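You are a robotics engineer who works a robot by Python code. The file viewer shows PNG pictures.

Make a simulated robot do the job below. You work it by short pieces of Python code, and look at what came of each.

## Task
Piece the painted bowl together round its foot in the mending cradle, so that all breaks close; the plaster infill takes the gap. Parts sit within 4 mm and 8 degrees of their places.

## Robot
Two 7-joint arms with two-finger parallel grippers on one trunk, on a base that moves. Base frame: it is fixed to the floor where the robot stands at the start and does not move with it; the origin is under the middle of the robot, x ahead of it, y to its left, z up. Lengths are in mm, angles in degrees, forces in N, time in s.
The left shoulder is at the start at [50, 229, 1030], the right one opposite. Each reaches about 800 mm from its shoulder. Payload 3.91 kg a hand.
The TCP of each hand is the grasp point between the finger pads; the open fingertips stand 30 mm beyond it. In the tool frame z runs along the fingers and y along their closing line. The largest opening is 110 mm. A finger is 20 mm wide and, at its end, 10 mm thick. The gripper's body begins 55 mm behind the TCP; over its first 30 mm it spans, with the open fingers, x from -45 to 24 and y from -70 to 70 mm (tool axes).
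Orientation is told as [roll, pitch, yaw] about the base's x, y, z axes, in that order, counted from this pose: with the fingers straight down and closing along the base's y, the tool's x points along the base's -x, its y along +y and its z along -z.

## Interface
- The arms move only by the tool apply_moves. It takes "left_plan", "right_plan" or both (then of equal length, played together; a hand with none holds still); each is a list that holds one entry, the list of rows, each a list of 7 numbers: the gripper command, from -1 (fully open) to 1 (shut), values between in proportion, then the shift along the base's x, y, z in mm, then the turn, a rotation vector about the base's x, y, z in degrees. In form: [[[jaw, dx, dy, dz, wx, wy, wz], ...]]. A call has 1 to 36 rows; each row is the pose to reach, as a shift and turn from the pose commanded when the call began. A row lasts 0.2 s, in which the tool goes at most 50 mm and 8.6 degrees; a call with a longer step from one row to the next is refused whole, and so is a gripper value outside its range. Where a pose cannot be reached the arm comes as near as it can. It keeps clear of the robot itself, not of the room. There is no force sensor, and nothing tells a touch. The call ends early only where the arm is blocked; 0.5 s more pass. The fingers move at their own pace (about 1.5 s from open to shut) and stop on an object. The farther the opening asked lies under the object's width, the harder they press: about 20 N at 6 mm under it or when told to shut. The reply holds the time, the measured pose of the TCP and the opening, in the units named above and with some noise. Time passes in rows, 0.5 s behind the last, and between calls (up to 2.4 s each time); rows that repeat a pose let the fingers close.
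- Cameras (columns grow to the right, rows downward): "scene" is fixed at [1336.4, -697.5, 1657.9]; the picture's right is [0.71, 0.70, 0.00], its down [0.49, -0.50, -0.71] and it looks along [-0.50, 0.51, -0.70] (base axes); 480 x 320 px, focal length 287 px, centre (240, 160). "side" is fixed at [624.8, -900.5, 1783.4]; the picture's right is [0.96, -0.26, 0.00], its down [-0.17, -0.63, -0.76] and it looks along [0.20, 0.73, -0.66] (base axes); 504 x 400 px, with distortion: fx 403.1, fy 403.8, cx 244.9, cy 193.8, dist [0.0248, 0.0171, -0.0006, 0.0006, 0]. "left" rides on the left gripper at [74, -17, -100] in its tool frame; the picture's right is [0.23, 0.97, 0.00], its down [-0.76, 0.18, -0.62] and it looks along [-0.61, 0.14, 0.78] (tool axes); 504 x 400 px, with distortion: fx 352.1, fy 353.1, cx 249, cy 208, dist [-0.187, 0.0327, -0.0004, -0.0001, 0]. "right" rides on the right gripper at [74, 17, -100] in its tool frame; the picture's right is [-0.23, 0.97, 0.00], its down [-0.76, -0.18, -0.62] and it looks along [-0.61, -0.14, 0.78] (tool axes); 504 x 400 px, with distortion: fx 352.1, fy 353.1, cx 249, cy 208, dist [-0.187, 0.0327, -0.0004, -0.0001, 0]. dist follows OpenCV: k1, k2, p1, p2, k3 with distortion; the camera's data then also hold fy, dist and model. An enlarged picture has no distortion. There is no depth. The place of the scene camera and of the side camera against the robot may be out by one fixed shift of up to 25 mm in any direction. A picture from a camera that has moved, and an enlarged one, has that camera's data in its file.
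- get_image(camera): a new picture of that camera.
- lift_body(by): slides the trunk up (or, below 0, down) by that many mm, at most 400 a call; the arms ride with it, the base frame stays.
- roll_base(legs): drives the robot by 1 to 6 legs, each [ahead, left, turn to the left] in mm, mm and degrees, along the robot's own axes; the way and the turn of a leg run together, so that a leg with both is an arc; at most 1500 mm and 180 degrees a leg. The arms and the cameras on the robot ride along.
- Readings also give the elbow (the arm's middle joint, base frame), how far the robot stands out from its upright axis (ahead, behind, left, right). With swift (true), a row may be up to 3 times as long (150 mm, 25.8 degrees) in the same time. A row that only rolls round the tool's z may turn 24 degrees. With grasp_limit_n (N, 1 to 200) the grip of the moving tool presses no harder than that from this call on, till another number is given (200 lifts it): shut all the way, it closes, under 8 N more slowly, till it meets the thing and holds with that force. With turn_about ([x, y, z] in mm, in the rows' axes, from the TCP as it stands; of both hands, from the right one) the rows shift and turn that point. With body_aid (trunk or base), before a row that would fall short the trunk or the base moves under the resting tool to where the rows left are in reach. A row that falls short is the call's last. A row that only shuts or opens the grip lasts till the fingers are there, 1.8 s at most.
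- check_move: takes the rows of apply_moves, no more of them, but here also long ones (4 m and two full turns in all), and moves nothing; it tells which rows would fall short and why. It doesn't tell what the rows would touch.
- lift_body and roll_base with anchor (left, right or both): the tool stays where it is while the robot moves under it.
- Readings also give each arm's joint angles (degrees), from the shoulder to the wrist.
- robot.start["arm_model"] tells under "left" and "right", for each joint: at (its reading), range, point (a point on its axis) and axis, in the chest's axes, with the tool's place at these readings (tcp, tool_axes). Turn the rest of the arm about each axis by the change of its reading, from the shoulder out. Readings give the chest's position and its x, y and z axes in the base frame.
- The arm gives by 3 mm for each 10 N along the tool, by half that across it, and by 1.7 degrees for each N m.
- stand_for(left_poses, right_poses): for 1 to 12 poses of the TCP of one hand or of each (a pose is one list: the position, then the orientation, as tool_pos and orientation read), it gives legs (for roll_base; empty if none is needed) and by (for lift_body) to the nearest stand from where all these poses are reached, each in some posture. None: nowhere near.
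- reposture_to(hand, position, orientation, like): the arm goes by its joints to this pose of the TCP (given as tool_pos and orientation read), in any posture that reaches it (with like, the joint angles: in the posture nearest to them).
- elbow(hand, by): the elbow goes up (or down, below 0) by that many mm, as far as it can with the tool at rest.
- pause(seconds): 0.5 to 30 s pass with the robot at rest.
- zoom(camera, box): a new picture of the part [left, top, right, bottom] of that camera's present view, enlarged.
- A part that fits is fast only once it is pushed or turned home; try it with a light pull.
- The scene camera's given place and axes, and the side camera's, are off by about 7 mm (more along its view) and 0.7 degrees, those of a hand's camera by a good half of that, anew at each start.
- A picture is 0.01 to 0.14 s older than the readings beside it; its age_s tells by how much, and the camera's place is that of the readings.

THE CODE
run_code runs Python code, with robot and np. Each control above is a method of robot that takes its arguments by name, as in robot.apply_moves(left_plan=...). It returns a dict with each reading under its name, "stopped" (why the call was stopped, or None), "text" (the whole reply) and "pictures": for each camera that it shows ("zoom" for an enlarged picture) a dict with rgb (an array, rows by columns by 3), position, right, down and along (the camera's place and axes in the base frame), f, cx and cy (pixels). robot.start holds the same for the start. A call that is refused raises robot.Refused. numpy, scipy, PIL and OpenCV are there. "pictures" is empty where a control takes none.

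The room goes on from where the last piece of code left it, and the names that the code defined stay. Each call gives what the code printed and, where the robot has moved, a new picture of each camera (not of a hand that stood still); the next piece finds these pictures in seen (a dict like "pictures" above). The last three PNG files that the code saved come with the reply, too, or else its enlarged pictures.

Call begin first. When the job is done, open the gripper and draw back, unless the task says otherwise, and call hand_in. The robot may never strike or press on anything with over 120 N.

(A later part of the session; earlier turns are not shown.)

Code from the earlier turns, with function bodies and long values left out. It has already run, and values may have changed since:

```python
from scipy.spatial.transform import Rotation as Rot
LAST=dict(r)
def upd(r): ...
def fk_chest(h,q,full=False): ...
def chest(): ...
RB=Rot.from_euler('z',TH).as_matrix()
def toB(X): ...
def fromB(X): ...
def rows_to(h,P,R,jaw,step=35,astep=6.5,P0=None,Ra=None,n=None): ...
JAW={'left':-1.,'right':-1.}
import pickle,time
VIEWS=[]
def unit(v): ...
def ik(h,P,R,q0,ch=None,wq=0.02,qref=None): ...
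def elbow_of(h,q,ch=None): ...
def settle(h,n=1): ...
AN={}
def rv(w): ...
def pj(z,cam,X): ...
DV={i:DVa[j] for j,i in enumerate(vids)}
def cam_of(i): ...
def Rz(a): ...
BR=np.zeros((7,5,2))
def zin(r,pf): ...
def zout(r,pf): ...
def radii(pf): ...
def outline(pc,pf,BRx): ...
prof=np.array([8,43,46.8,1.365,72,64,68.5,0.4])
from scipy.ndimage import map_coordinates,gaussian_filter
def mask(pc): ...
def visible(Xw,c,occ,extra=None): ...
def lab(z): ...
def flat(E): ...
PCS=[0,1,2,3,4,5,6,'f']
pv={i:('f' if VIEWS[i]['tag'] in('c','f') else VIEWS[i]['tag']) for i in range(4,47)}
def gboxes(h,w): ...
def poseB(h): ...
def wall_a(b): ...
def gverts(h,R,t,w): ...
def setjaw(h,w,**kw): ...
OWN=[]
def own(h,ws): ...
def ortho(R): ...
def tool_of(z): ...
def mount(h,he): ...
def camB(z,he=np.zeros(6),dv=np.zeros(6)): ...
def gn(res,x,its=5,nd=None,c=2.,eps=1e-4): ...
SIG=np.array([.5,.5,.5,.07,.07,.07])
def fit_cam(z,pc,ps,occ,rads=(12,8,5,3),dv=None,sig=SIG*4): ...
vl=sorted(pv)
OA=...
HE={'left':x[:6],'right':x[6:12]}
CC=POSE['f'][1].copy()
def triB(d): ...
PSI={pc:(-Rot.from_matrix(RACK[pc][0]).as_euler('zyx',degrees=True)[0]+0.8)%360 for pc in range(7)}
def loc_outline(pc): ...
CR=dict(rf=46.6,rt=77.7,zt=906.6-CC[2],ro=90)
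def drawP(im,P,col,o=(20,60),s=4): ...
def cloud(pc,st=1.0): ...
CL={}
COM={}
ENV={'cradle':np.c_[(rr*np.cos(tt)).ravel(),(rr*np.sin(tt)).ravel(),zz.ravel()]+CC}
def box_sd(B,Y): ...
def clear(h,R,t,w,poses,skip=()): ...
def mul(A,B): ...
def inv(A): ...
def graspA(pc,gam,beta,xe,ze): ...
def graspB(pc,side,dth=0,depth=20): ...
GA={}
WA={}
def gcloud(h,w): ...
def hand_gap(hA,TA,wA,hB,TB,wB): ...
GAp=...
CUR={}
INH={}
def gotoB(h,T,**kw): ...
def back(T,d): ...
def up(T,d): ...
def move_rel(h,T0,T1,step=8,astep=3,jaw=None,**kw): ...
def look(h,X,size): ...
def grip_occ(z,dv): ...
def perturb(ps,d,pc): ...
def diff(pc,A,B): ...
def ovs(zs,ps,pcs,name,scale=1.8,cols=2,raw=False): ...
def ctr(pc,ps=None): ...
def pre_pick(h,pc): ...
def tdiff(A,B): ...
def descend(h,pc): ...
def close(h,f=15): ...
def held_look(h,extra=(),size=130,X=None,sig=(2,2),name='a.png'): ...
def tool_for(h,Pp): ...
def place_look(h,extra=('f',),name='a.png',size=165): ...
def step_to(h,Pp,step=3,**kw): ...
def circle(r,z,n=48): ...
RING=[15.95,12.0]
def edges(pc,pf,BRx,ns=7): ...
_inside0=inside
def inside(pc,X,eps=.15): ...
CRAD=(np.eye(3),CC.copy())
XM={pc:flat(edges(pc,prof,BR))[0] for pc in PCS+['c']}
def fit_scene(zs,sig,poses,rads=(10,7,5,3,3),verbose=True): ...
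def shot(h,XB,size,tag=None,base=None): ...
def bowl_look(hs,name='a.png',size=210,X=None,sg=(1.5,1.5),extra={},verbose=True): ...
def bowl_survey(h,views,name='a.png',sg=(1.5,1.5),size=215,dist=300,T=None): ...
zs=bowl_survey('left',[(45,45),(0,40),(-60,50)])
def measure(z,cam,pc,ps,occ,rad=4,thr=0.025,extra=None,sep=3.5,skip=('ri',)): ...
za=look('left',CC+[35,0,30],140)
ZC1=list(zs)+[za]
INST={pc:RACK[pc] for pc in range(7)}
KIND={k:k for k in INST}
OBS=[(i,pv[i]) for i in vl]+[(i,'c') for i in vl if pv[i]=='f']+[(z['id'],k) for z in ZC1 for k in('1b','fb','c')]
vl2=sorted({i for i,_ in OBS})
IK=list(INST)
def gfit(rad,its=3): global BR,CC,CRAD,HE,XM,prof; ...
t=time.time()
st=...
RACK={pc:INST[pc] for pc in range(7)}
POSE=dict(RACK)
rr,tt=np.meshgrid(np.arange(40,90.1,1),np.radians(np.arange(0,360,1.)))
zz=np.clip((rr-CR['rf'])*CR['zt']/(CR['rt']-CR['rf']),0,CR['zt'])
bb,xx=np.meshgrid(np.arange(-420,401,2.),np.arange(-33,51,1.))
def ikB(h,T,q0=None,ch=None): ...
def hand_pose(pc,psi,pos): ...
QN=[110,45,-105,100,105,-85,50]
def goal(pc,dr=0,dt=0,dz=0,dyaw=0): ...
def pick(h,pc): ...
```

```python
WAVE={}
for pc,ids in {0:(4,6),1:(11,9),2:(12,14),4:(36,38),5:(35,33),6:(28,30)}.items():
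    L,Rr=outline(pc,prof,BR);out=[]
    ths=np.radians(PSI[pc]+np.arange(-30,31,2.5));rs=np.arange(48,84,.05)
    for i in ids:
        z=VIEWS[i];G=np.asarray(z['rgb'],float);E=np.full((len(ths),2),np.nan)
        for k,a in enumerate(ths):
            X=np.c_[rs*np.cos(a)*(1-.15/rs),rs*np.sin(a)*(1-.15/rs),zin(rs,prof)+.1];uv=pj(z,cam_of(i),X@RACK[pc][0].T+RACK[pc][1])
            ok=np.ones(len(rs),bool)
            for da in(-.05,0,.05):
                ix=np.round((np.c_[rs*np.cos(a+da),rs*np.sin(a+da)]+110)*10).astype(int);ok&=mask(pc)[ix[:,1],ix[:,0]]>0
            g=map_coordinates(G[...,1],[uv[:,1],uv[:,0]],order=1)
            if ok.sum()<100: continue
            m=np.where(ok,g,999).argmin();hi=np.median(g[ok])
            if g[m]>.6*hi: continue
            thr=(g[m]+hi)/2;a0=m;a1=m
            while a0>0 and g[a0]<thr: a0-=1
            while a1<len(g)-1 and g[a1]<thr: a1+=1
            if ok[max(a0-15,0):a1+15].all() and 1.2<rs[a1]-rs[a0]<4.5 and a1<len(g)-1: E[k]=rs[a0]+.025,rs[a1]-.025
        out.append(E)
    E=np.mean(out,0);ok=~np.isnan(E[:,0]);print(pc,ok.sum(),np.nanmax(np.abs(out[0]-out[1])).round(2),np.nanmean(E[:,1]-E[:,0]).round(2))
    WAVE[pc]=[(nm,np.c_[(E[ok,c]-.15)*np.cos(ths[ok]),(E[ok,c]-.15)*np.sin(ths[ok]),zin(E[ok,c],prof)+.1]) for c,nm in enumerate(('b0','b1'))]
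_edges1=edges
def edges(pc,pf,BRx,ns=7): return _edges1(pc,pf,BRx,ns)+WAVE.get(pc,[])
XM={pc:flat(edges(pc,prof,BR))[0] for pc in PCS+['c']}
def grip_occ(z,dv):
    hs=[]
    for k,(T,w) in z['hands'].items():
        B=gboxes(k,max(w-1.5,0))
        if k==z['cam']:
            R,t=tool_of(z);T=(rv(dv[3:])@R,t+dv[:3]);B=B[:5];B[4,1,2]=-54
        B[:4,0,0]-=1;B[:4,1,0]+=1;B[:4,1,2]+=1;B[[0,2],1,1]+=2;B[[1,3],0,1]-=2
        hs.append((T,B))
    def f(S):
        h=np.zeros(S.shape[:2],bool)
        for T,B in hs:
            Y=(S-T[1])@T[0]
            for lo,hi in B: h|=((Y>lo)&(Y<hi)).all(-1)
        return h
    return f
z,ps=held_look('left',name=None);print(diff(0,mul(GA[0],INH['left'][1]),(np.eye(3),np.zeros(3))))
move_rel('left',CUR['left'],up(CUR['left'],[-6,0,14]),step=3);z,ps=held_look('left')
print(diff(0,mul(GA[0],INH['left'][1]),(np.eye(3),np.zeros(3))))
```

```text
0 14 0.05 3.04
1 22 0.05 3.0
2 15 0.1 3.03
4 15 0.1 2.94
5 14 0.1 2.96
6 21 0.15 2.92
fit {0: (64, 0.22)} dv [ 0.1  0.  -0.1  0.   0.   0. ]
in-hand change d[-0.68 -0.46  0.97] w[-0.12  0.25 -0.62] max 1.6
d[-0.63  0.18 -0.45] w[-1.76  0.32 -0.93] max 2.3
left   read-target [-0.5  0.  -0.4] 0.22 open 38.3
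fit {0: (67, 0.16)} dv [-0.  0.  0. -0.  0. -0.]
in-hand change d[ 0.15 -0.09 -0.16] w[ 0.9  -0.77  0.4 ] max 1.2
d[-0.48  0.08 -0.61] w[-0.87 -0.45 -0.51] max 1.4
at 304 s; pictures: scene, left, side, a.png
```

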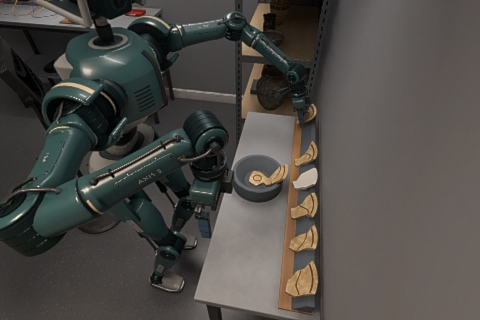

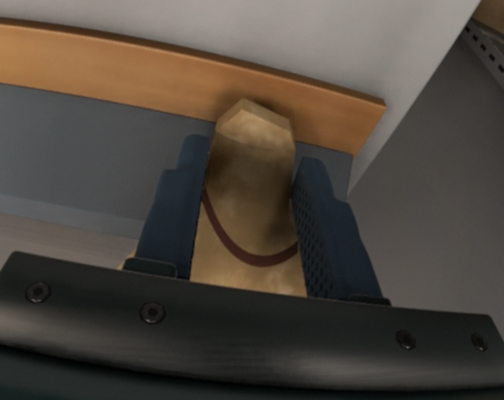

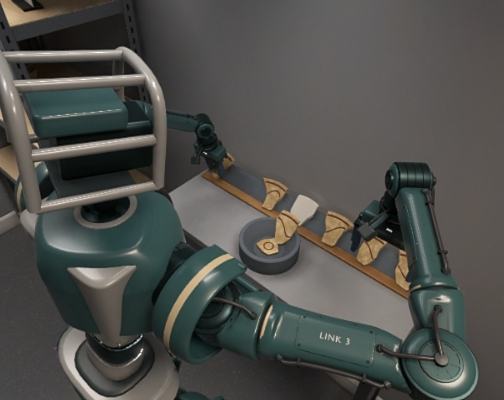

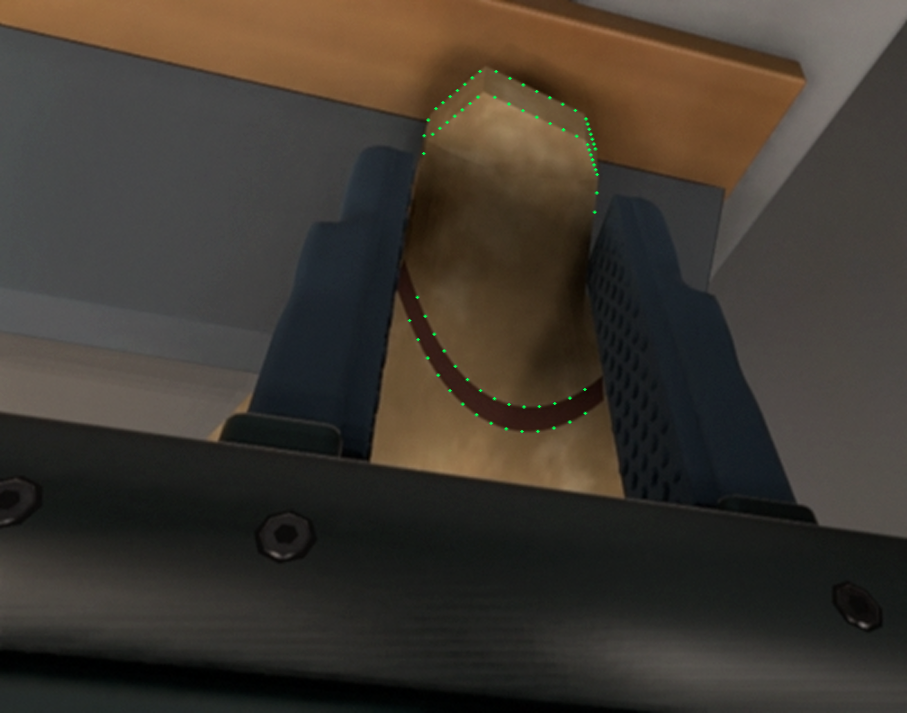

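```python
def fkB(h,q):
    c,C=chest();P,R=fk_chest(h,q);return RB.T@ortho(C@R),toB(c+C@P)
def arm_pts(h,q):
    c,C=chest();return toB(c+fk_chest(h,q,True)[2]@C.T)
def seg_d(a0,a1,b0,b1):
    u=np.linspace(0,1,15)[:,None];return np.linalg.norm((a0+(a1-a0)*u)[:,None]-(b0+(b1-b0)*u)[None],axis=2).min()
def other(h): return 'left' if h=='right' else 'right'
def path_clear(h,Ts,qs=None):
    o=other(h);To=poseB(o);res={'wall':1e9,'hand':1e9,'low':1e9,'arm':1e9};w=LAST[h+'_opening'];po=arm_pts(o,LAST[o+'_joint angles'])
    for k,T in enumerate(Ts):
        V=gverts(h,*T,w)
        if h in INH: p=mul(T,INH[h][1]);V=np.r_[V,XM[INH[h][0]]@p[0].T+p[1]]
        res['wall']=min(res['wall'],(wall_a(V[:,1])-V[:,0]).min());res['low']=min(res['low'],V[:,2].min())
        if k%2==0 or k==len(Ts)-1: res['hand']=min(res['hand'],hand_gap(h,T,w,o,To,LAST[o+'_opening'])[0])
        if qs is not None:
            p=arm_pts(h,qs[k]);res['arm']=min(res['arm'],seg_d(p[3],p[5],po[3],po[5])-90,seg_d(p[3],p[5],po[5],To[1])-110,seg_d(p[5],T[1],po[3],po[5])-110)
    return {k:round(float(v)) for k,v in res.items()}
def run_path(h,Ts,T0,jaw=None):
    jaw=JAW[h] if jaw is None else jaw
    while Ts:
        rows=[];last=T0
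        for T in Ts[:34]:
            w=Rot.from_matrix(RB@T[0]@T0[0].T@RB.T).as_rotvec(degrees=True)
            if np.linalg.norm(w)>150: break
            rows.append([float(jaw)]+[float(v) for v in np.r_[RB@(T[1]-T0[1]),w]]);last=T
        t=robot.check_move(**{h+'_plan':[rows]})['text']
        if 'every row' not in t: print('CHECK',t[:400]);raise RuntimeError('reach')
        r=upd(robot.apply_moves(**{h+'_plan':[rows]}));JAW[h]=jaw;Ts=Ts[len(rows):];T0=last
        if r['stopped']: print('STOPPED',r['stopped']);raise RuntimeError('stopped')
    CUR[h]=T0;R,t=poseB(h);print(h,'at',t.round(1),'err',(t-T0[1]).round(1),LAST[h+'_joint angles'])
def jmove(h,T,q=None,jaw=None,step=30,astep=6,minlow=950,minhand=25,dry=False):
    """straight in position, orientation as the joints would turn it"""
    q0=np.array(LAST[h+'_joint angles']);q1,e,m=ik(h,fromB(T[1]),RB@T[0],q0 if q is None else np.array(q,float));T0=poseB(h);assert e<1,(q1,e)
    n=4
    while True:
        u=np.arange(1,n+1)/n;qs=[q0+(q1-q0)*x for x in u];Ts=[]
        E0=Rot.from_matrix(T0[0]@fkB(h,q0)[0].T).as_rotvec(degrees=True);E1=Rot.from_matrix(T[0]@fkB(h,q1)[0].T).as_rotvec(degrees=True)
        for x,qq in zip(u,qs): Ts.append((rv(E0*(1-x)+E1*x)@fkB(h,qq)[0],T0[1]+(T[1]-T0[1])*x))
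        A=[T0]+Ts
        if max(np.linalg.norm(a[1]-b[1]) for a,b in zip(A,Ts))<=step and max(np.degrees(Rot.from_matrix(a[0]@b[0].T).magnitude()) for a,b in zip(A,Ts))<=astep: break
        n+=2
    c=path_clear(h,Ts,qs);print(h,'q',q1.round(0),'rows',n,c)
    if dry: return
    assert c['wall']>15 and c['low']>=minlow and c['hand']>=minhand and c['arm']>0,c
    run_path(h,Ts,T0,jaw)
h='left';move_rel(h,CUR[h],up(CUR[h],[-110,0,35]),step=12)
HP=hand_pose(0,255,[25,235,885])
jmove(h,up(tool_for(h,HP),20),minlow=890,step=15,astep=5);move_rel(h,poseB(h),tool_for(h,HP));settle(h)
z,ps=held_look('left',name=None)
GBc=graspB(0,1,0,23);TB_=mul(POSE[0],GBc)
jmove('right',up(back(TB_,140),60),[67,12,-83,101,60,-63,-80],jaw=1-24/55,dry=True)
```

```text
left   read-target [ 0.1 -0.2 -1. ] 0.14 open 38.3
left q [ 78.  47. -89.  96.  93. -74. -57.] rows 22 {'wall': 151, 'hand': 458, 'low': 905, 'arm': 482}
left at [ 14.  197.7 952.7] err [1.1 0.5 1.5] [93.7, 44.6, -111.7, 95.5, 104.0, -61.8, -59.5]
left   read-target [-0.2  0.5  0.1] 0.55 open 38.3
fit {0: (75, 0.13)} dv [ 0.  0.  0.  0.  0. -0.]
in-hand change d[ 0.08 -0.05 -0.18] w[ 0.41 -0.1   0.27] max 0.6
right q [ 90.  28. -78. 108.  89. -64. -84.] rows 30 {'wall': 180, 'hand': 86, 'low': 1071, 'arm': 86}
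at 313 s; pictures: scene, left, side, 602_zoom.png
```

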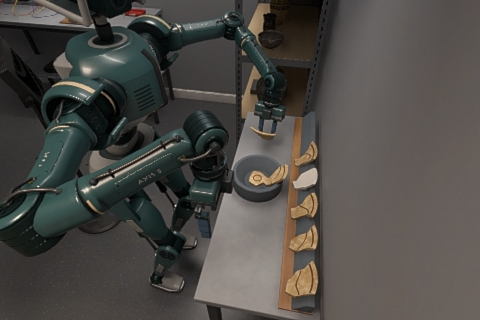

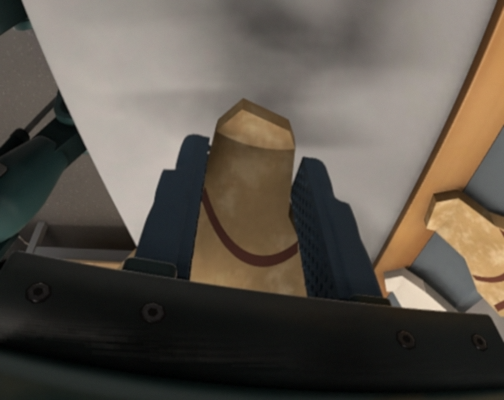

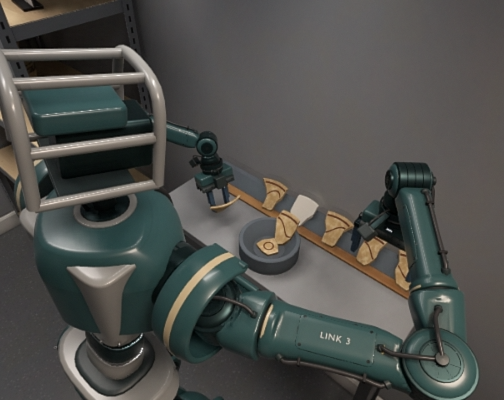

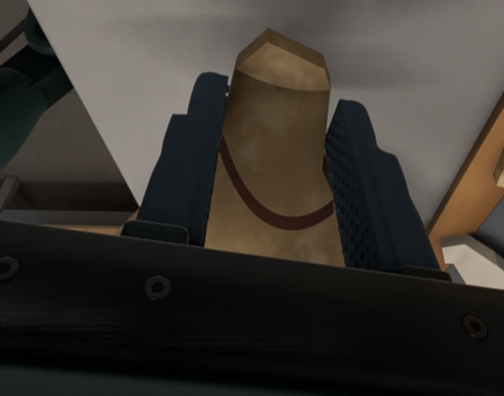

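```python
jmove('right',up(back(TB_,140),60),[67,12,-83,101,60,-63,-80],jaw=1-24/55)
jmove('right',back(TB_,40),minlow=930,step=15,minhand=15);settle('right')
def both_look(pc,holder,sg=(1.5,1.5),name='a.png',size=140):
    P=dict(POSE);zs=[look(h,ctr(pc,mul(poseB(holder),INH[holder][1])),size) for h in(holder,other(holder))];P[pc]=mul(tool_of(zs[0]),INH[holder][1])
    ps=fit_scene(zs,{pc:sg},P);I2=mul(inv(CUR[holder]),ps[pc]);print('in-hand change',diff(pc,I2,INH[holder][1]));INH[holder]=(pc,I2);POSE[pc]=ps[pc]
    if name: ovs(zs,ps,[pc],name)
    return zs
zs=both_look(0,'left');print('tool vs pre-pinch',tdiff(CUR['right'],back(mul(POSE[0],GBc),40)))
print(robot.check_move(right_plan=[rows_to('right',fromB(TB_[1]),RB@TB_[0],JAW['right'],8)])['text'])
```

```text
right q [ 90.  28. -78. 108.  89. -64. -84.] rows 30 {'wall': 180, 'hand': 86, 'low': 1071, 'arm': 86}
right at [ -25.8   61.1 1133.6] err [-1.4  2.9 -0.7] [91.5, 27.4, -79.9, 107.4, 90.7, -63.3, -83.7]
right q [ 70.  17. -80.  97.  69. -60. -87.] rows 12 {'wall': 165, 'hand': 32, 'low': 957, 'arm': 57}
right at [ -9.1 116.2 994.4] err [-0.6  0.3  0.1] [79.3, 17.4, -91.0, 97.0, 74.8, -50.4, -83.2]
fit {0: (104, 0.25)} dv [ 0.2 -0.4 -0.3 -0.   0.   0.  -0.2  0.5  0.4  0.  -0.  -0. ]
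in-hand change d[-0.33 -0.01  0.18] w[ 0.6  -1.34  0.65] max 2.0
tool vs pre-pinch (array([-1.78,  0.84, -0.08]), array([1.09, 0.09, 0.89]))
every row is in reach
at 323 s; pictures: scene, right, side, a.png
```

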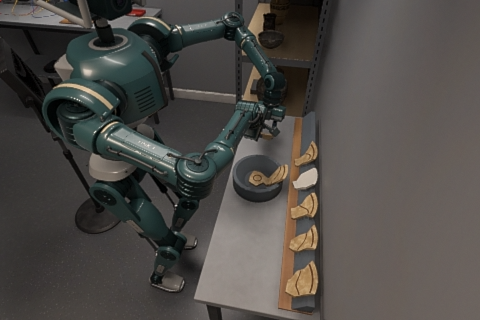

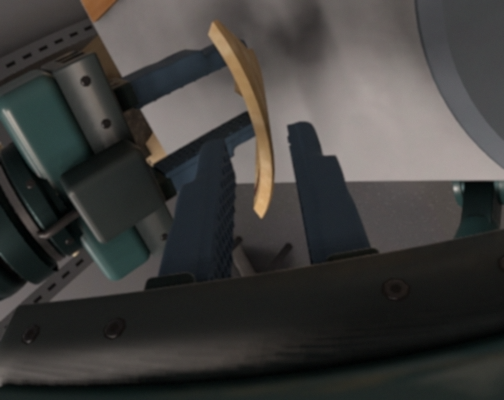

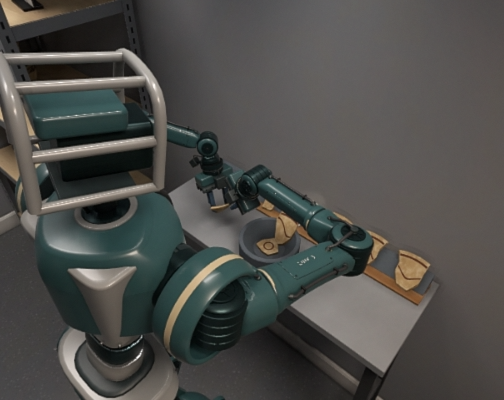

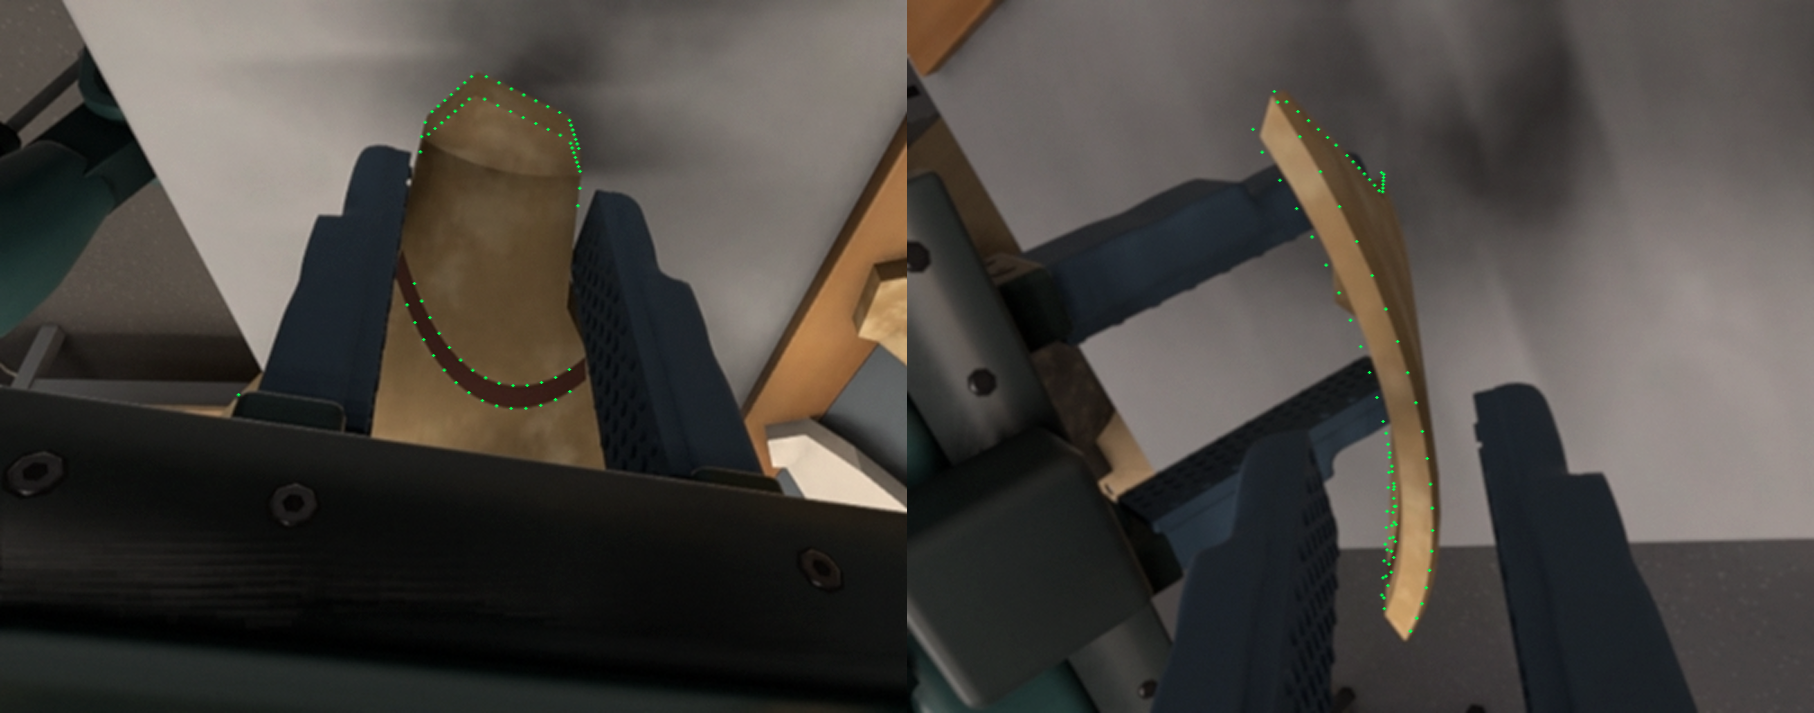

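```python
Xr=POSE[0][0]@(Rz(PSI[0])@[95,0,70])+POSE[0][1]
za=look('right',Xr,50);zb=look('right',POSE[0][0]@np.r_[outline(0,prof,BR)[1][4],66]+POSE[0][1],45)
for q in(za,zb): DV[q['id']]=DV[zs[1]['id']]
ovs([za,zb],POSE,[0],'a.png',1.8)
```

```text
at 323 s; pictures: a.png
```

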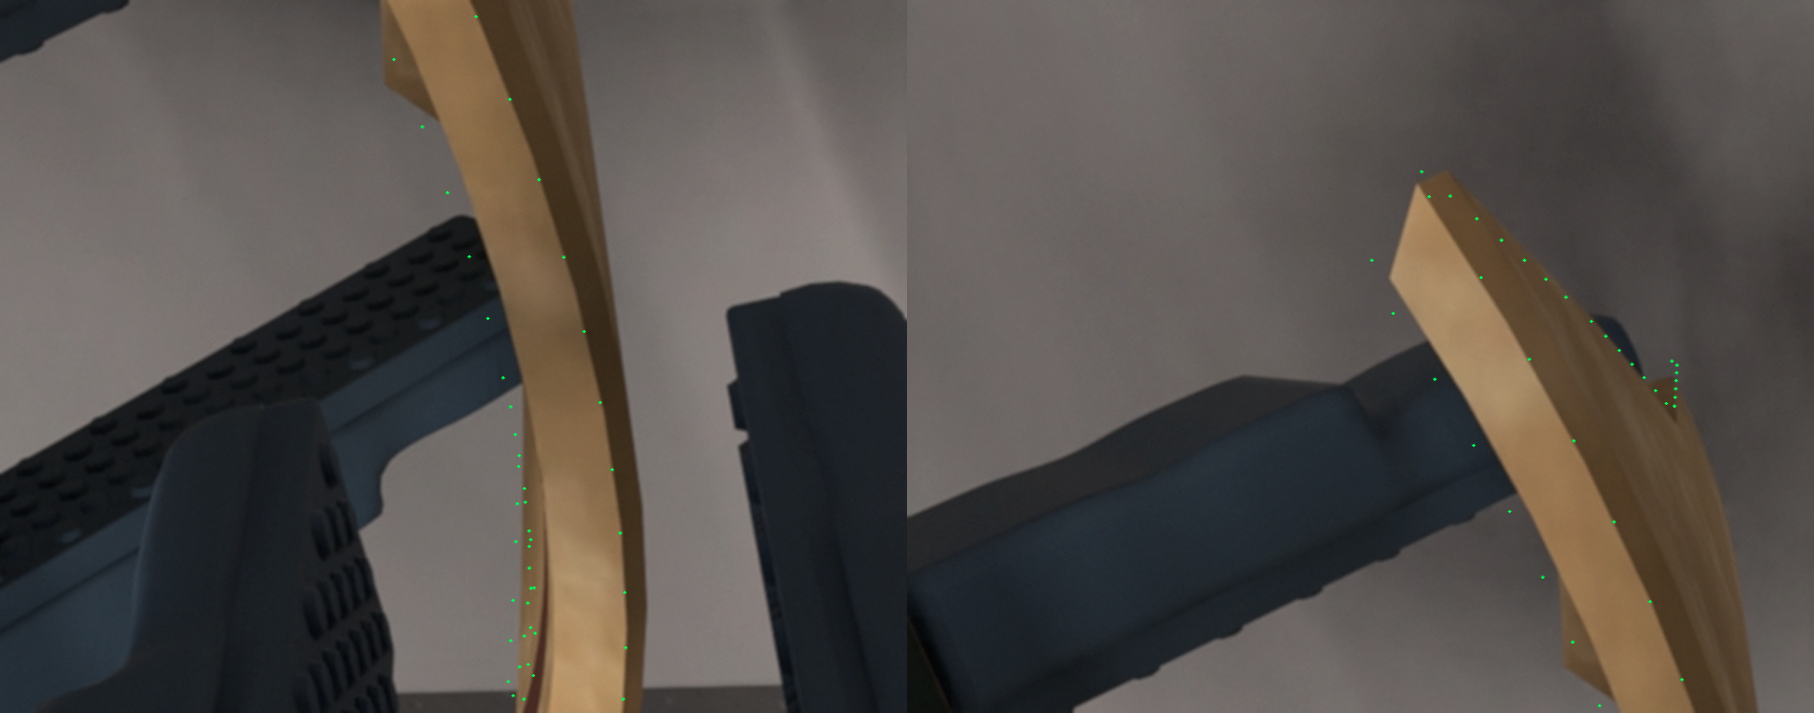

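```python
RO=[99.0];BR=BR.copy();BR[:,4,0]=99.0;prof=prof.copy();prof[4]=72.2
def radii(pf): return pf[1]+(pf[4]-pf[0])/pf[3],RO[0]
def inside(pc,X,eps=.15): return np.zeros(X.shape[:-1],bool) if pc=='c' else _inside0(pc,X,eps)&(np.hypot(X[...,0],X[...,1])<RO[0]-eps)
WAVE_OLD=WAVE;WAVE={}
def edges(pc,pf,BRx,ns=7):
    RO[0]=BRx[0,4,0];E=_edges1(pc,pf,BRx,ns)
    if pc not in('c','f'):
        P=[p for n,p in E if n=='ro'][0].copy();P[:,2]=zout(RO[0],pf);E=E+[('rl',P)]
    return E+WAVE.get(pc,[])
for rad in(3,3,3): st=gfit(rad)
print(st,HE)
for k in IK: print(k,INST[k][1],Rot.from_matrix(INST[k][0]).as_euler('zyx',degrees=True))
print(diff(1,INST['1b'],CRAD))
RACK={pc:INST[pc] for pc in range(7)};p0=POSE[0];POSE=dict(RACK);POSE.update({0:p0,1:INST['1b'],'f':INST['fb'],'c':CRAD})
for pc,ids in {0:(4,6),1:(11,9),2:(12,14),4:(36,38),5:(35,33),6:(28,30)}.items():
    out=[];ths=np.radians(PSI[pc]+np.arange(-30,31,2.5));rs=np.arange(48,84,.05)
    for i in ids:
        z=VIEWS[i];G=np.asarray(z['rgb'],float);E=np.full((len(ths),2),np.nan)
        for k,a in enumerate(ths):
            X=np.c_[rs*np.cos(a)*(1-.15/rs),rs*np.sin(a)*(1-.15/rs),zin(rs,prof)+.1];uv=pj(z,cam_of(i),X@RACK[pc][0].T+RACK[pc][1]);ok=np.ones(len(rs),bool)
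            for da in(-.05,0,.05):
                ix=np.round((np.c_[rs*np.cos(a+da),rs*np.sin(a+da)]+110)*10).astype(int);ok&=mask(pc)[ix[:,1],ix[:,0]]>0
            g=map_coordinates(G[...,1],[uv[:,1],uv[:,0]],order=1)
            if ok.sum()<100: continue
            m=np.where(ok,g,999).argmin();hi=np.median(g[ok])
            if g[m]>.6*hi: continue
            thr=(g[m]+hi)/2;a0=m;a1=m
            while a0>0 and g[a0]<thr: a0-=1
            while a1<len(g)-1 and g[a1]<thr: a1+=1
            if ok[max(a0-15,0):a1+15].all() and 1.2<rs[a1]-rs[a0]<4.5 and a1<len(g)-1: E[k]=rs[a0]+.025,rs[a1]-.025
        out.append(E)
    E=np.mean(out,0);ok=~np.isnan(E[:,0])
    WAVE[pc]=[(nm,np.c_[(E[ok,c]-.15)*np.cos(ths[ok]),(E[ok,c]-.15)*np.sin(ths[ok]),zin(E[ok,c],prof)+.1]) for c,nm in enumerate(('b0','b1'))]
XM={pc:flat(edges(pc,prof,BR))[0] for pc in PCS+['c']}
_measure=measure
def measure(z,cam,pc,ps,occ,rad=4,thr=.025,extra=None,sep=3.5,skip=('ri',)):
    # the inner rim edge is a good mark only when the wall is seen nearly edge-on
    if pc not in('c','f'):
        n=ps[0]@Rz(PSI[pc])@[-.8,0,.6]
        if unit(cam[1]-(ps[0]@COM[pc]+ps[1]))@n<.25: skip=tuple(s for s in skip if s!='ri')
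    return _measure(z,cam,pc,ps,occ,rad,thr,extra,sep,skip)
for pc in PCS: CL[pc],COM[pc],v=cloud(pc)
for pc in range(7): GA[pc],WA[pc]=graspA(pc,*GAp[pc])
GOAL={pc:CRAD for pc in PCS};AL=np.degrees(np.arctan(prof[3]))
def graspB(pc,side,dth=0,depth=23):
    s=np.array([np.cos(np.radians(AL)),0,np.sin(np.radians(AL))]);z=-s;x=np.array([0,side,0.]);Rl=np.c_[x,np.cross(z,x),z]
    tip=np.array([(radii(prof)[0]+prof[2]+prof[4]/prof[3])/2-.25,0,prof[4]])-depth*s;G=Rz(PSI[pc]+dth)
    return G@Rl,G@(tip-30*z)
GBc=graspB(0,1)
zs=both_look(0,'left');print('tool vs pre-pinch',tdiff(CUR['right'],back(mul(POSE[0],GBc),40)))
```

```text
3 10612 med 0.087 [ 7.86 43.67 46.42  1.31 72.46 64.15 68.75  0.39] [93.07 99.52] [46.65 77.91 40.86 15.96 11.97  0.42  0.77  0.32] [0.34 0.38 0.35 0.02 0.02 0.01]
3 10605 med 0.088 [ 7.86 43.65 46.4   1.31 72.45 64.14 68.75  0.38] [93.08 99.55] [46.66 77.92 40.87 15.96 11.98  0.42  0.77  0.33] [0.34 0.38 0.35 0.02 0.02 0.01]
3 10604 med 0.088 [ 7.86 43.65 46.4   1.31 72.45 64.15 68.75  0.38] [93.08 99.55] [46.66 77.92 40.88 15.96 11.98  0.42  0.77  0.33] [0.34 0.38 0.35 0.02 0.02 0.01]
{'oR': (488, -0.02, 0.12), 'iR': (781, -0.03, 0.08), 'b1': (573, 0.0, 0.07), 'b0': (577, -0.0, 0.06), 'iL': (782, 0.03, 0.09), 'ro': (707, 0.0, 0.08), 'oL': (409, 0.02, 0.11), 'ti': (240, 0.17, 0.2), 'fi': (1488, -0.03, 0.09), 'g1': (766, 0.0, 0.09), 'g0': (768, 0.02, 0.11), 'cf': (1805, 0.0, 0.08), 'ct': (1220, 0.0, 0.07)} {'left': array([-2.8 , -3.  , -2.69,  0.2 ,  0.48,  0.43]), 'right': array([-4.58,  1.67,  2.33, -0.13,  0.08,  0.09])}
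0 [108.75 343.43 858.05] [166.03   0.67  -0.07]
1 [106.92 225.3  858.29] [6.87 0.47 0.02]
2 [105.91 107.39 858.25] [58.81  0.6  -0.16]
3 [104.18 -10.8  857.91] [-140.64    0.57   -0.1 ]
4 [ 102.31 -128.98  858.26] [-45.05   0.62   0.01]
5 [ 100.8  -247.19  857.87] [-91.64   0.52  -0.1 ]
6 [  99.8  -364.79  858.13] [112.33   0.52   0.01]
f [  5.31  -9.54 866.06] [-0.   -0.03 -0.02]
c [  5.3   -9.54 865.94] [-0.    0.   -0.03]
1b [  2.91 -10.38 867.86] [ 0.12  2.4  -0.22]
fb [  3.79  -8.94 866.06] [ 0.31  0.01 -0.02]
d[-0.81 -0.67 -0.88] w[-0.47  2.37  0.11] max 2.7
fit {0: (102, 0.27)} dv [ 0.3 -0.6 -0.3 -0.   0.   0.  -0.3  0.6  0.3  0.1  0.   0. ]
in-hand change d[-0.17 -0.13  0.13] w[ 0.4  -0.45  0.22] max 0.9
tool vs pre-pinch (array([-1.66,  1.44,  1.56]), array([ 1.36, -0.11,  1.31]))
at 323 s; pictures: a.png
```

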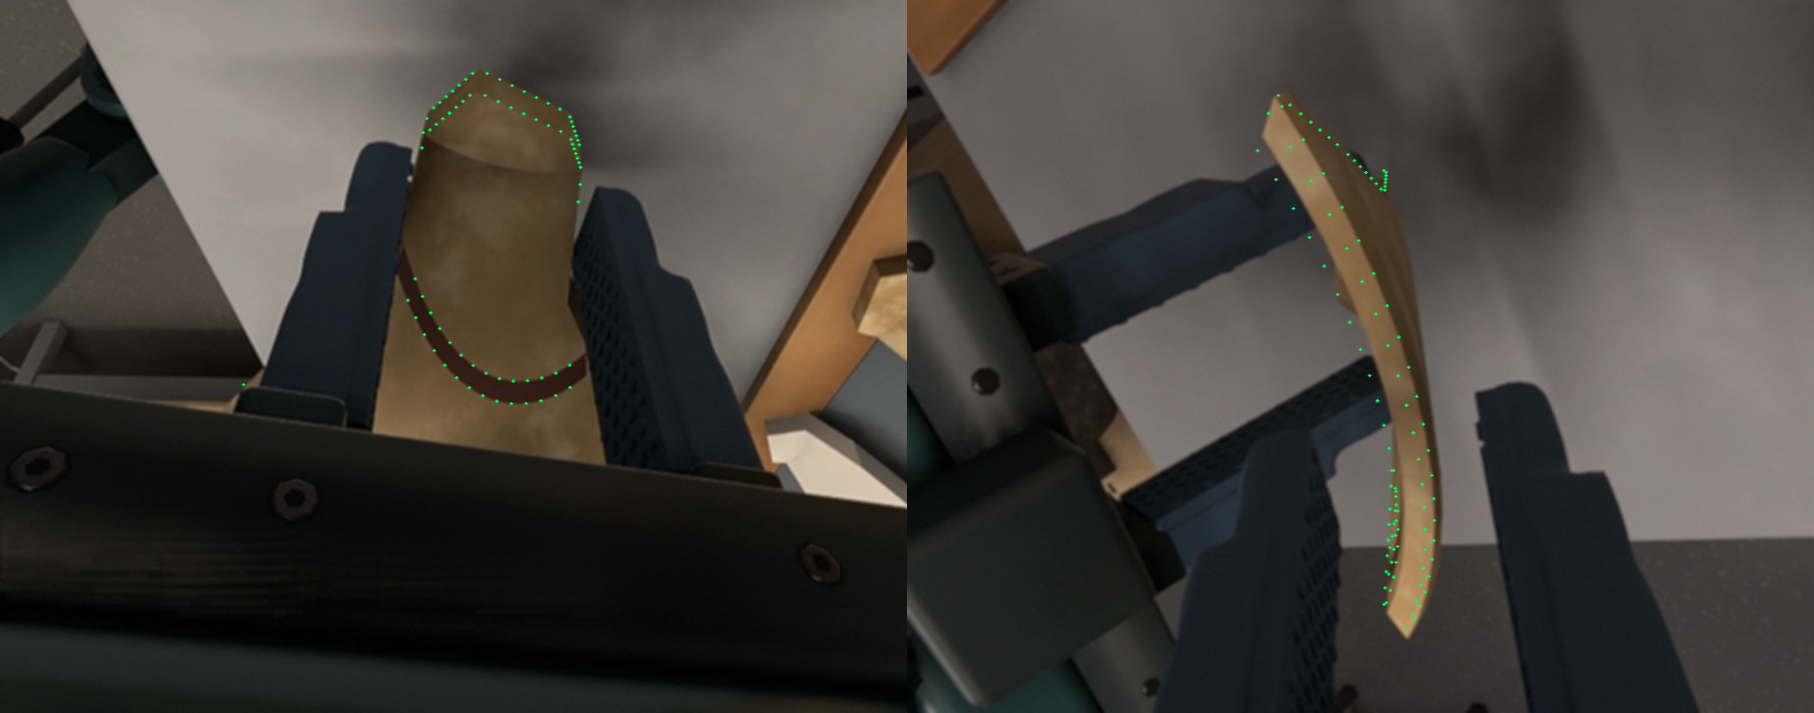

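```python
def edges(pc,pf,BRx,ns=7):
    RO[0]=BRx[0,4,0];return _edges1(pc,pf,BRx,ns)+WAVE.get(pc,[])
XM={pc:flat(edges(pc,prof,BR))[0] for pc in PCS+['c']}
zs=both_look(0,'left');print('tool vs pre-pinch',tdiff(CUR['right'],back(mul(POSE[0],GBc),40)))
```

```text
fit {0: (99, 0.41)} dv [ 0.7 -1.  -0.6 -0.  -0.   0.  -0.7  1.1  0.7  0.1  0.   0. ]
in-hand change d[-0.38 -0.42 -0.04] w[ 2.4  -1.77  1.82] max 4.1
tool vs pre-pinch (array([-1.19,  3.54,  1.28]), array([ 3.14, -0.95,  4.24]))
at 323 s; pictures: a.png
```

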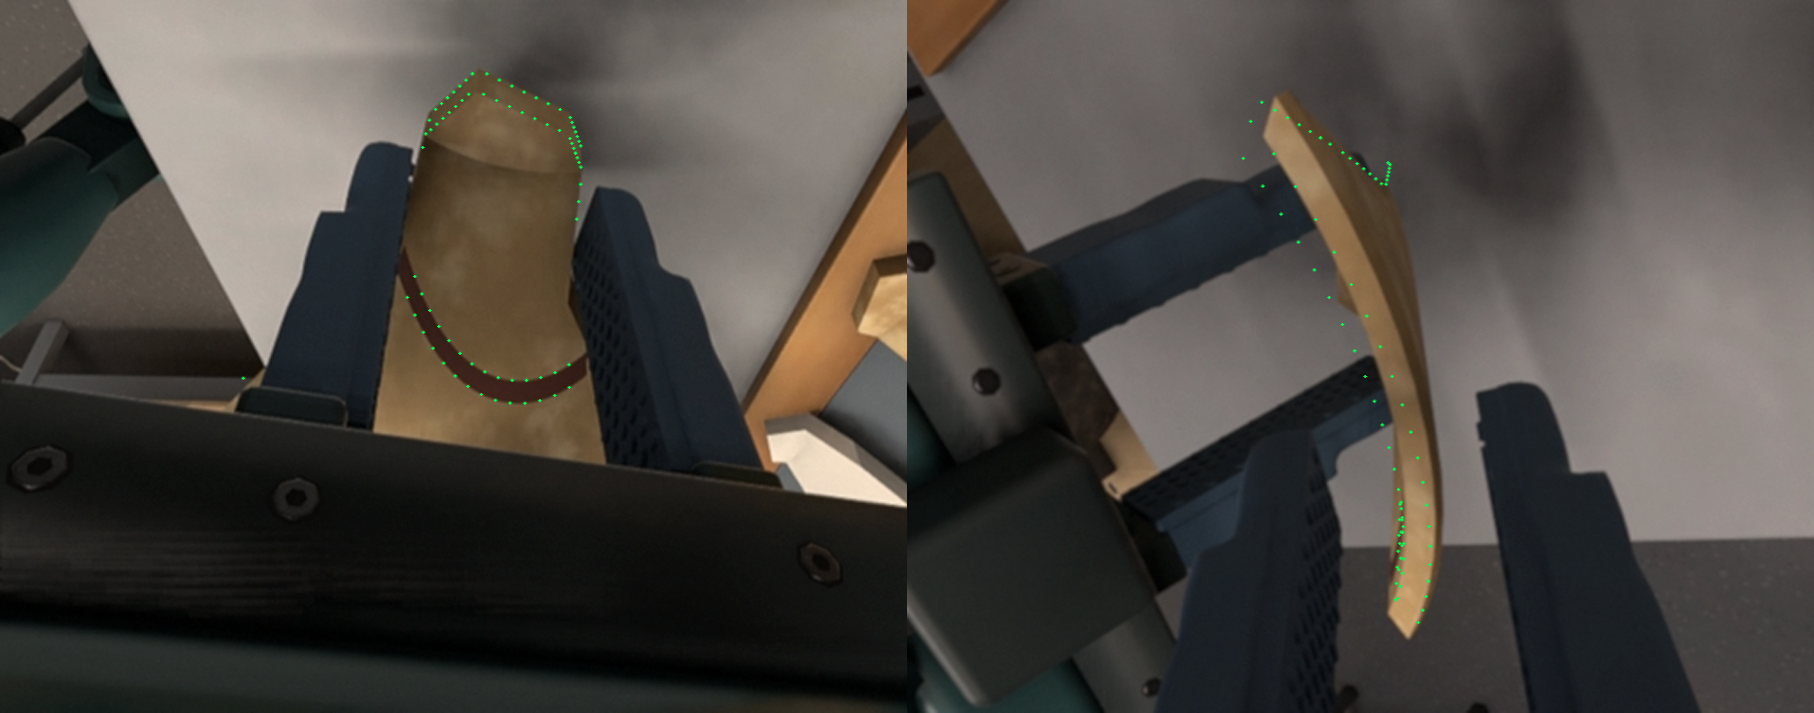

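```python
def measure(z,cam,pc,ps,occ,rad=4,thr=0.025,extra=None,sep=3.5,skip=('ri',)):
    P,T,nm=flat(edges(pc,prof,BR));R,t=ps;Xw=P@R.T+t
    vis=visible(Xw,cam[1],occ,extra);uv=pj(z,cam,Xw);tv=pj(z,cam,Xw+0.05*T@R.T)-uv;tv/=np.linalg.norm(tv,axis=1,keepdims=True)+1e-9;n=np.c_[-tv[:,1],tv[:,0]]
    er=P[:,:2]/np.linalg.norm(P[:,:2],axis=1,keepdims=True);vd=(cam[1]-Xw)@R;vd/=np.linalg.norm(vd,axis=1,keepdims=True)
    face=(vd*np.c_[-.8*er,np.full(len(P),.6)]).sum(1);band=np.isin(nm,('b0','b1'));graze=face<.25
    pol=np.where(nm=='b0',-1,0)+np.where(nm=='b1',1,0)+np.where(nm=='g0',1,0)+np.where(nm=='g1',-1,0)+np.where((nm=='ro')&graze,-1,0)+np.where((nm=='ri')&graze,1,0)
    rr=np.c_[er,np.where(band,prof[3],0)];pol=pol*np.sign(((pj(z,cam,Xw+.05*rr@R.T)-uv)*n).sum(1))
    H,W=z['rgb'].shape[:2];ok=vis&(uv[:,0]>rad+3)&(uv[:,0]<W-rad-3)&(uv[:,1]>rad+3)&(uv[:,1]<H-rad-3)
    ok&=~np.isin(nm,[s for s in skip if s!='ri'])&~((nm=='ri')&(face>.05))&~(band&graze)
    d=uv[None]-uv[:,None];dn=np.abs((d*n[:,None]).sum(2));dt=np.abs((d*tv[:,None]).sum(2))
    ok&=~((dn<sep)&(dt<7)&(nm[None]!=nm[:,None])&(vis&(nm!='ri'))[None]&(np.abs(tv@tv.T)>.9)).any(1)
    s=np.arange(-rad-1,rad+1.01,.25);L=lab(z);G=0
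    for o in(-1.5,0,1.5):
        Q=uv[:,None]+n[:,None]*s[None,:,None]+o*tv[:,None]
        G=G+np.stack([map_coordinates(L[...,c],[Q[...,1],Q[...,0]],order=1,mode='nearest') for c in range(3)],-1)/3
    G=np.exp(G);D=G[:,4:]-G[:,:-4];g=np.linalg.norm(D,axis=2)/np.linalg.norm(G.mean(1),axis=1)[:,None];s2=s[2:-2]
    pk=(g[:,1:-1]>=g[:,:-2])&(g[:,1:-1]>g[:,2:])&(D[:,1:-1,0]*pol[:,None]>=0)
    if pc not in('c',3):   # one side of a clay edge must have the clay's colour
        yel=(G[...,0]/G[...,2]>1.3);pk&=np.stack([yel[:,max(0,k-6):k+11].any(1) for k in range(len(s2))],1)[:,1:-1]
    sc=np.where(pk&(g[:,1:-1]>thr),np.minimum(g[:,1:-1],.15)*np.exp(-.5*(s2[1:-1]/(rad*.6))**2),0)
    k=sc.argmax(1)+1;ar=np.arange(len(k));ok&=(sc.max(1)>0)
    a,b,c=g[ar,k-1],g[ar,k],g[ar,k+1];off=s2[k]+.25*np.clip(.5*(a-c)/(a-2*b+c-1e-12),-1,1)
    ix=np.where(ok)[0];return ix,(uv+n*off[:,None])[ix],n[ix],off[ix]
INH['left']=(0,inv(GA[0]))
z,ps=held_look('left',name=None)
zs=both_look(0,'left');print('tool vs pre-pinch',tdiff(CUR['right'],back(mul(POSE[0],GBc),40)))
```

```text
fit {0: (71, 0.19)} dv [-0.  -0.   0.1 -0.  -0.   0. ]
in-hand change d[-0.48  0.05 -0.63] w[-0.7  -0.53 -0.49] max 1.3
fit {0: (127, 0.18)} dv [-0.4 -0.6 -0.  -0.   0.  -0.   0.5  0.7  0.   0.  -0.  -0. ]
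in-hand change d[ 0.05 -0.06 -0.09] w[0.32 0.11 0.2 ] max 0.5
tool vs pre-pinch (array([-0.41, -2.03,  2.35]), array([-0.59,  0.08, -0.  ]))
at 323 s; pictures: a.png
```

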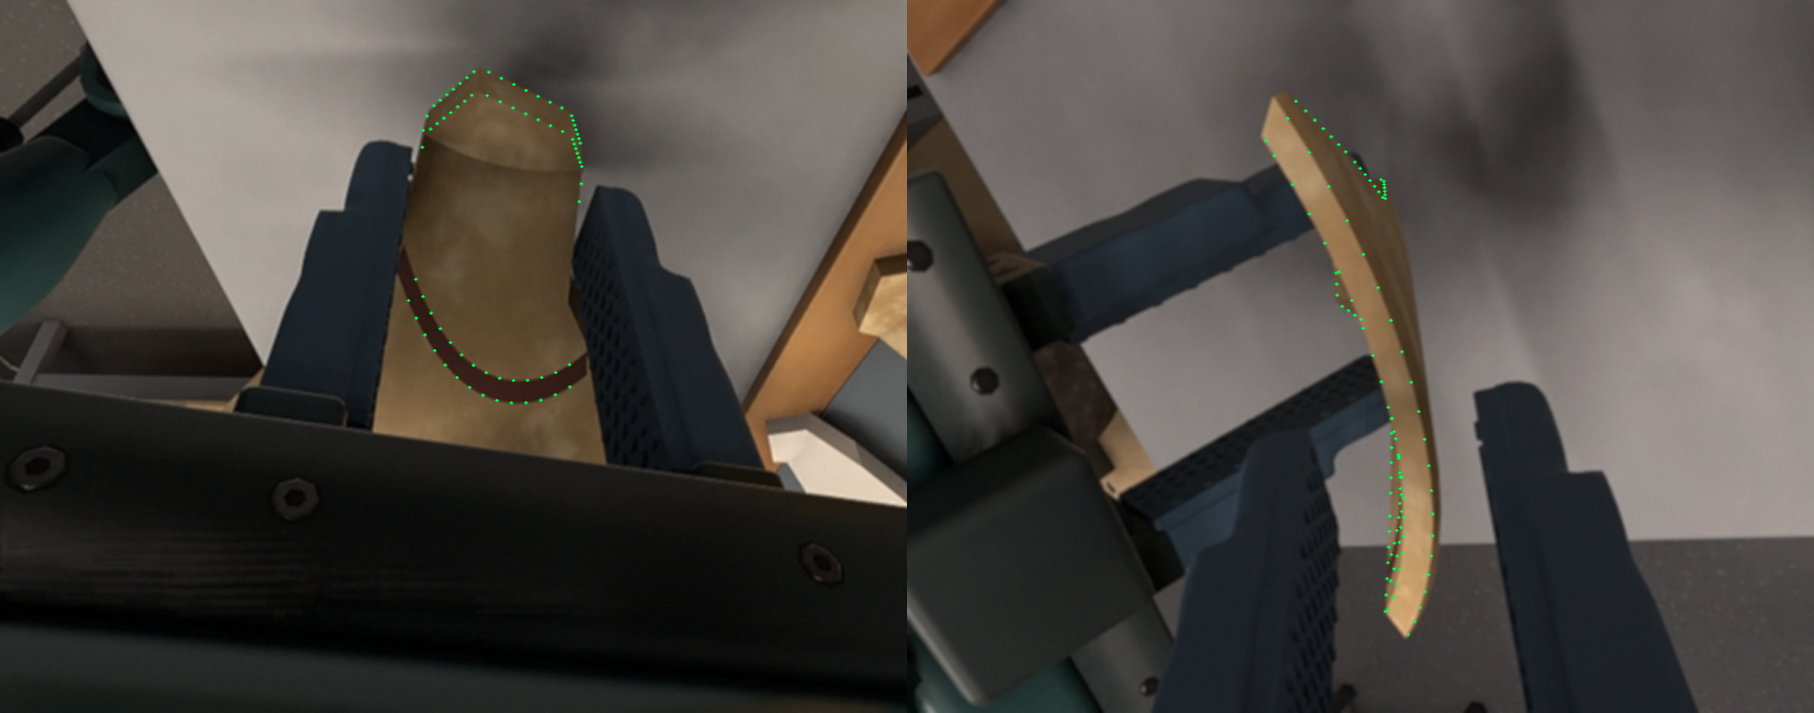

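```python
T=mul(POSE[0],GBc);move_rel('right',CUR['right'],back(T,30),step=6);move_rel('right',CUR['right'],T,step=6);settle('right')
zs=both_look(0,'left',sg=(.5,.5));print('tool vs pinch',tdiff(CUR['right'],mul(POSE[0],GBc)))
```

```text
right   read-target [-0.1 -0.8  0.5] 0.63 open 24.2
right   read-target [ 0.  -3.7  1.5] 0.63 open 24.2
fit {0: (115, 0.16)} dv [-0.3 -0.4  0.  -0.   0.   0.   0.8  1.1  0.   0.  -0.  -0. ]
in-hand change d[ 0.06  0.05 -0.02] w[ 0.07 -0.    0.3 ] max 0.4
tool vs pinch (array([ 0.93,  1.02, -2.59]), array([-0.62,  0.22,  0.32]))
at 326 s; pictures: scene, right, side, a.png
```

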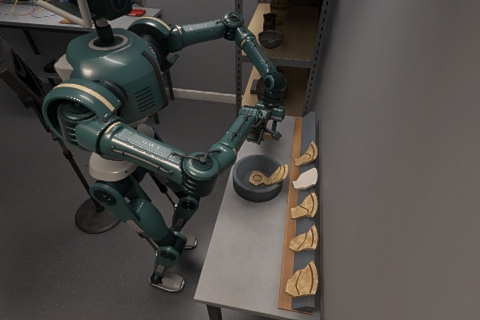

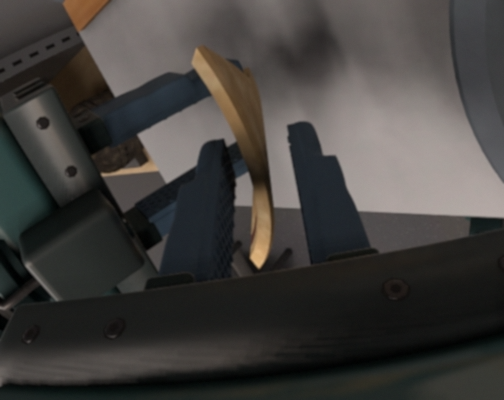

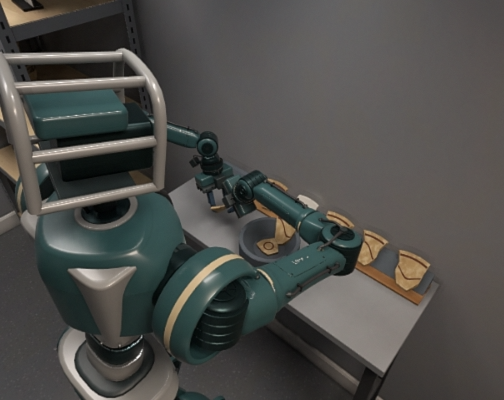

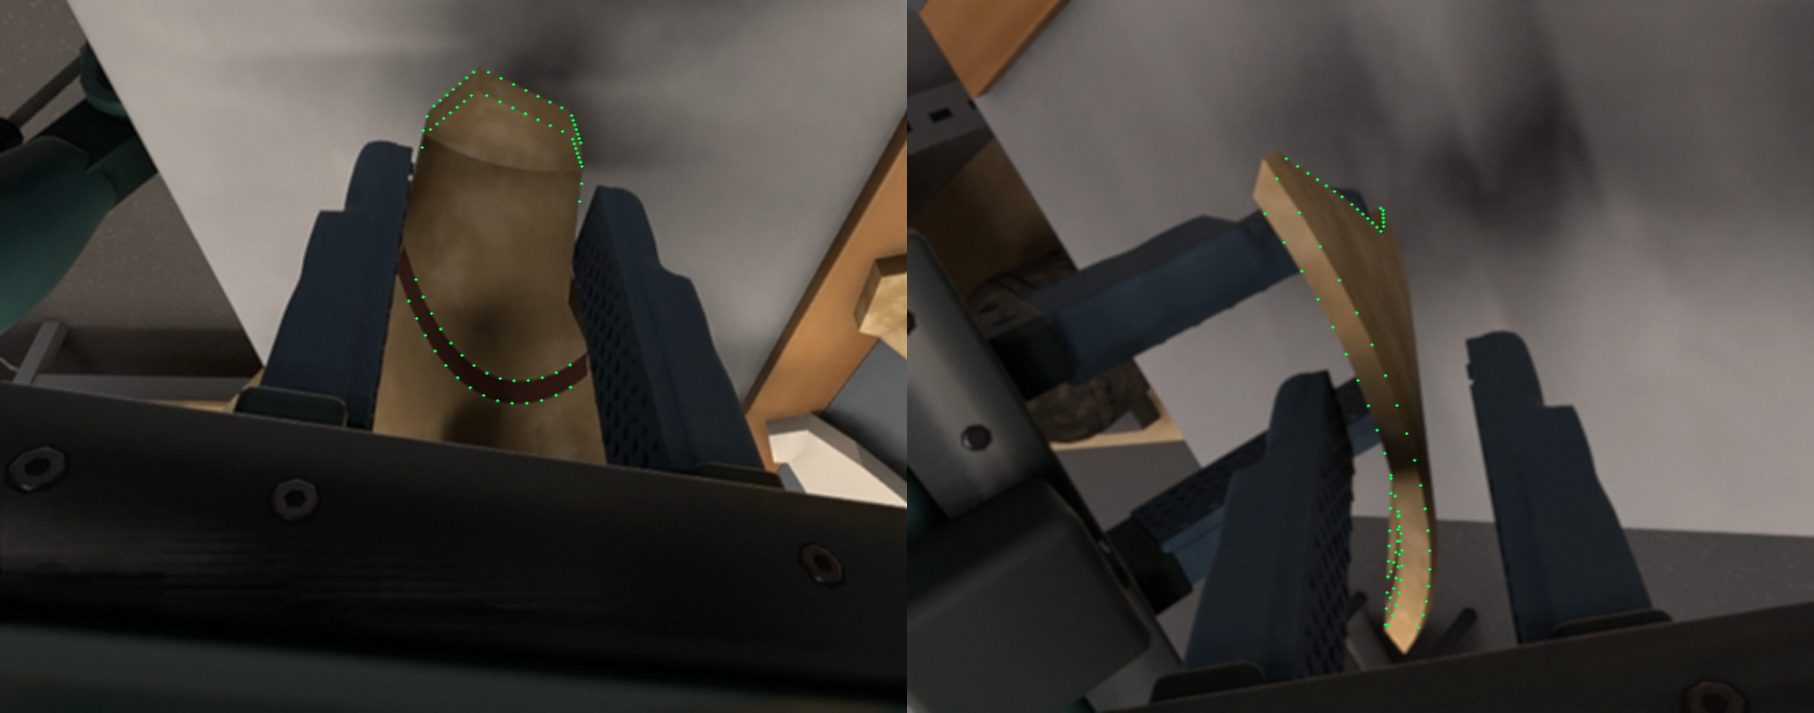

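```python
def centre_pinch(hA,hB,pc,G):
    for k in range(4):
        e=tdiff(CUR[hB],mul(POSE[pc],G))
        if abs(e[0][1])<.7 and np.abs(e[0]).max()<1.8 and np.abs(e[1]).max()<1.2: break
        move_rel(hB,CUR[hB],mul(POSE[pc],G),step=6);settle(hB);both_look(pc,hA,sg=(.5,.5),name=None);print('tool vs pinch',tdiff(CUR[hB],mul(POSE[pc],G)))
    assert abs(tdiff(CUR[hB],mul(POSE[pc],G))[0][1])<1.3
def transfer(hA,hB,pc):
    close(hB,18);assert 3<LAST[hB+'_opening']<10
    setjaw(hA,WA[pc]+12);INH[hB]=(pc,mul(inv(CUR[hB]),POSE[pc]));del INH[hA]
    move_rel(hA,CUR[hA],back(CUR[hA],55),step=8);settle(hA)
    return both_look(pc,hB)
centre_pinch('left','right',0,GBc);zs=transfer('left','right',0)
print(diff(0,mul(GBc,INH['right'][1]),(np.eye(3),np.zeros(3))),LAST['right_opening'])
```

```text
right   read-target [ 0.6 -0.4 -0.3] 0.53 open 24.2
fit {0: (121, 0.17)} dv [-0.2 -0.4  0.  -0.   0.   0.   0.6  1.  -0.   0.  -0.  -0. ]
in-hand change d[-0.   -0.02  0.01] w[ 0.04  0.05 -0.03] max 0.1
tool vs pinch (array([-0.25, -0.05,  0.35]), array([ 0.44, -0.08, -0.2 ]))
opening 7.4 None
left   read-target [-2.  -1.4 -0. ] 0.08 open 51.4
fit {0: (157, 0.15)} dv [ 0.5  0.5 -0.   0.  -0.  -0.  -0.5 -0.7 -0.  -0.   0.   0. ]
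in-hand change d[-0.03 -0.59  0.18] w[0.32 0.55 0.73] max 1.2
d[ 0.49 -0.27  0.19] w[0.26 0.11 0.53] max 1.1 7.3
at 333 s; pictures: scene, right, left, side, a.png
```

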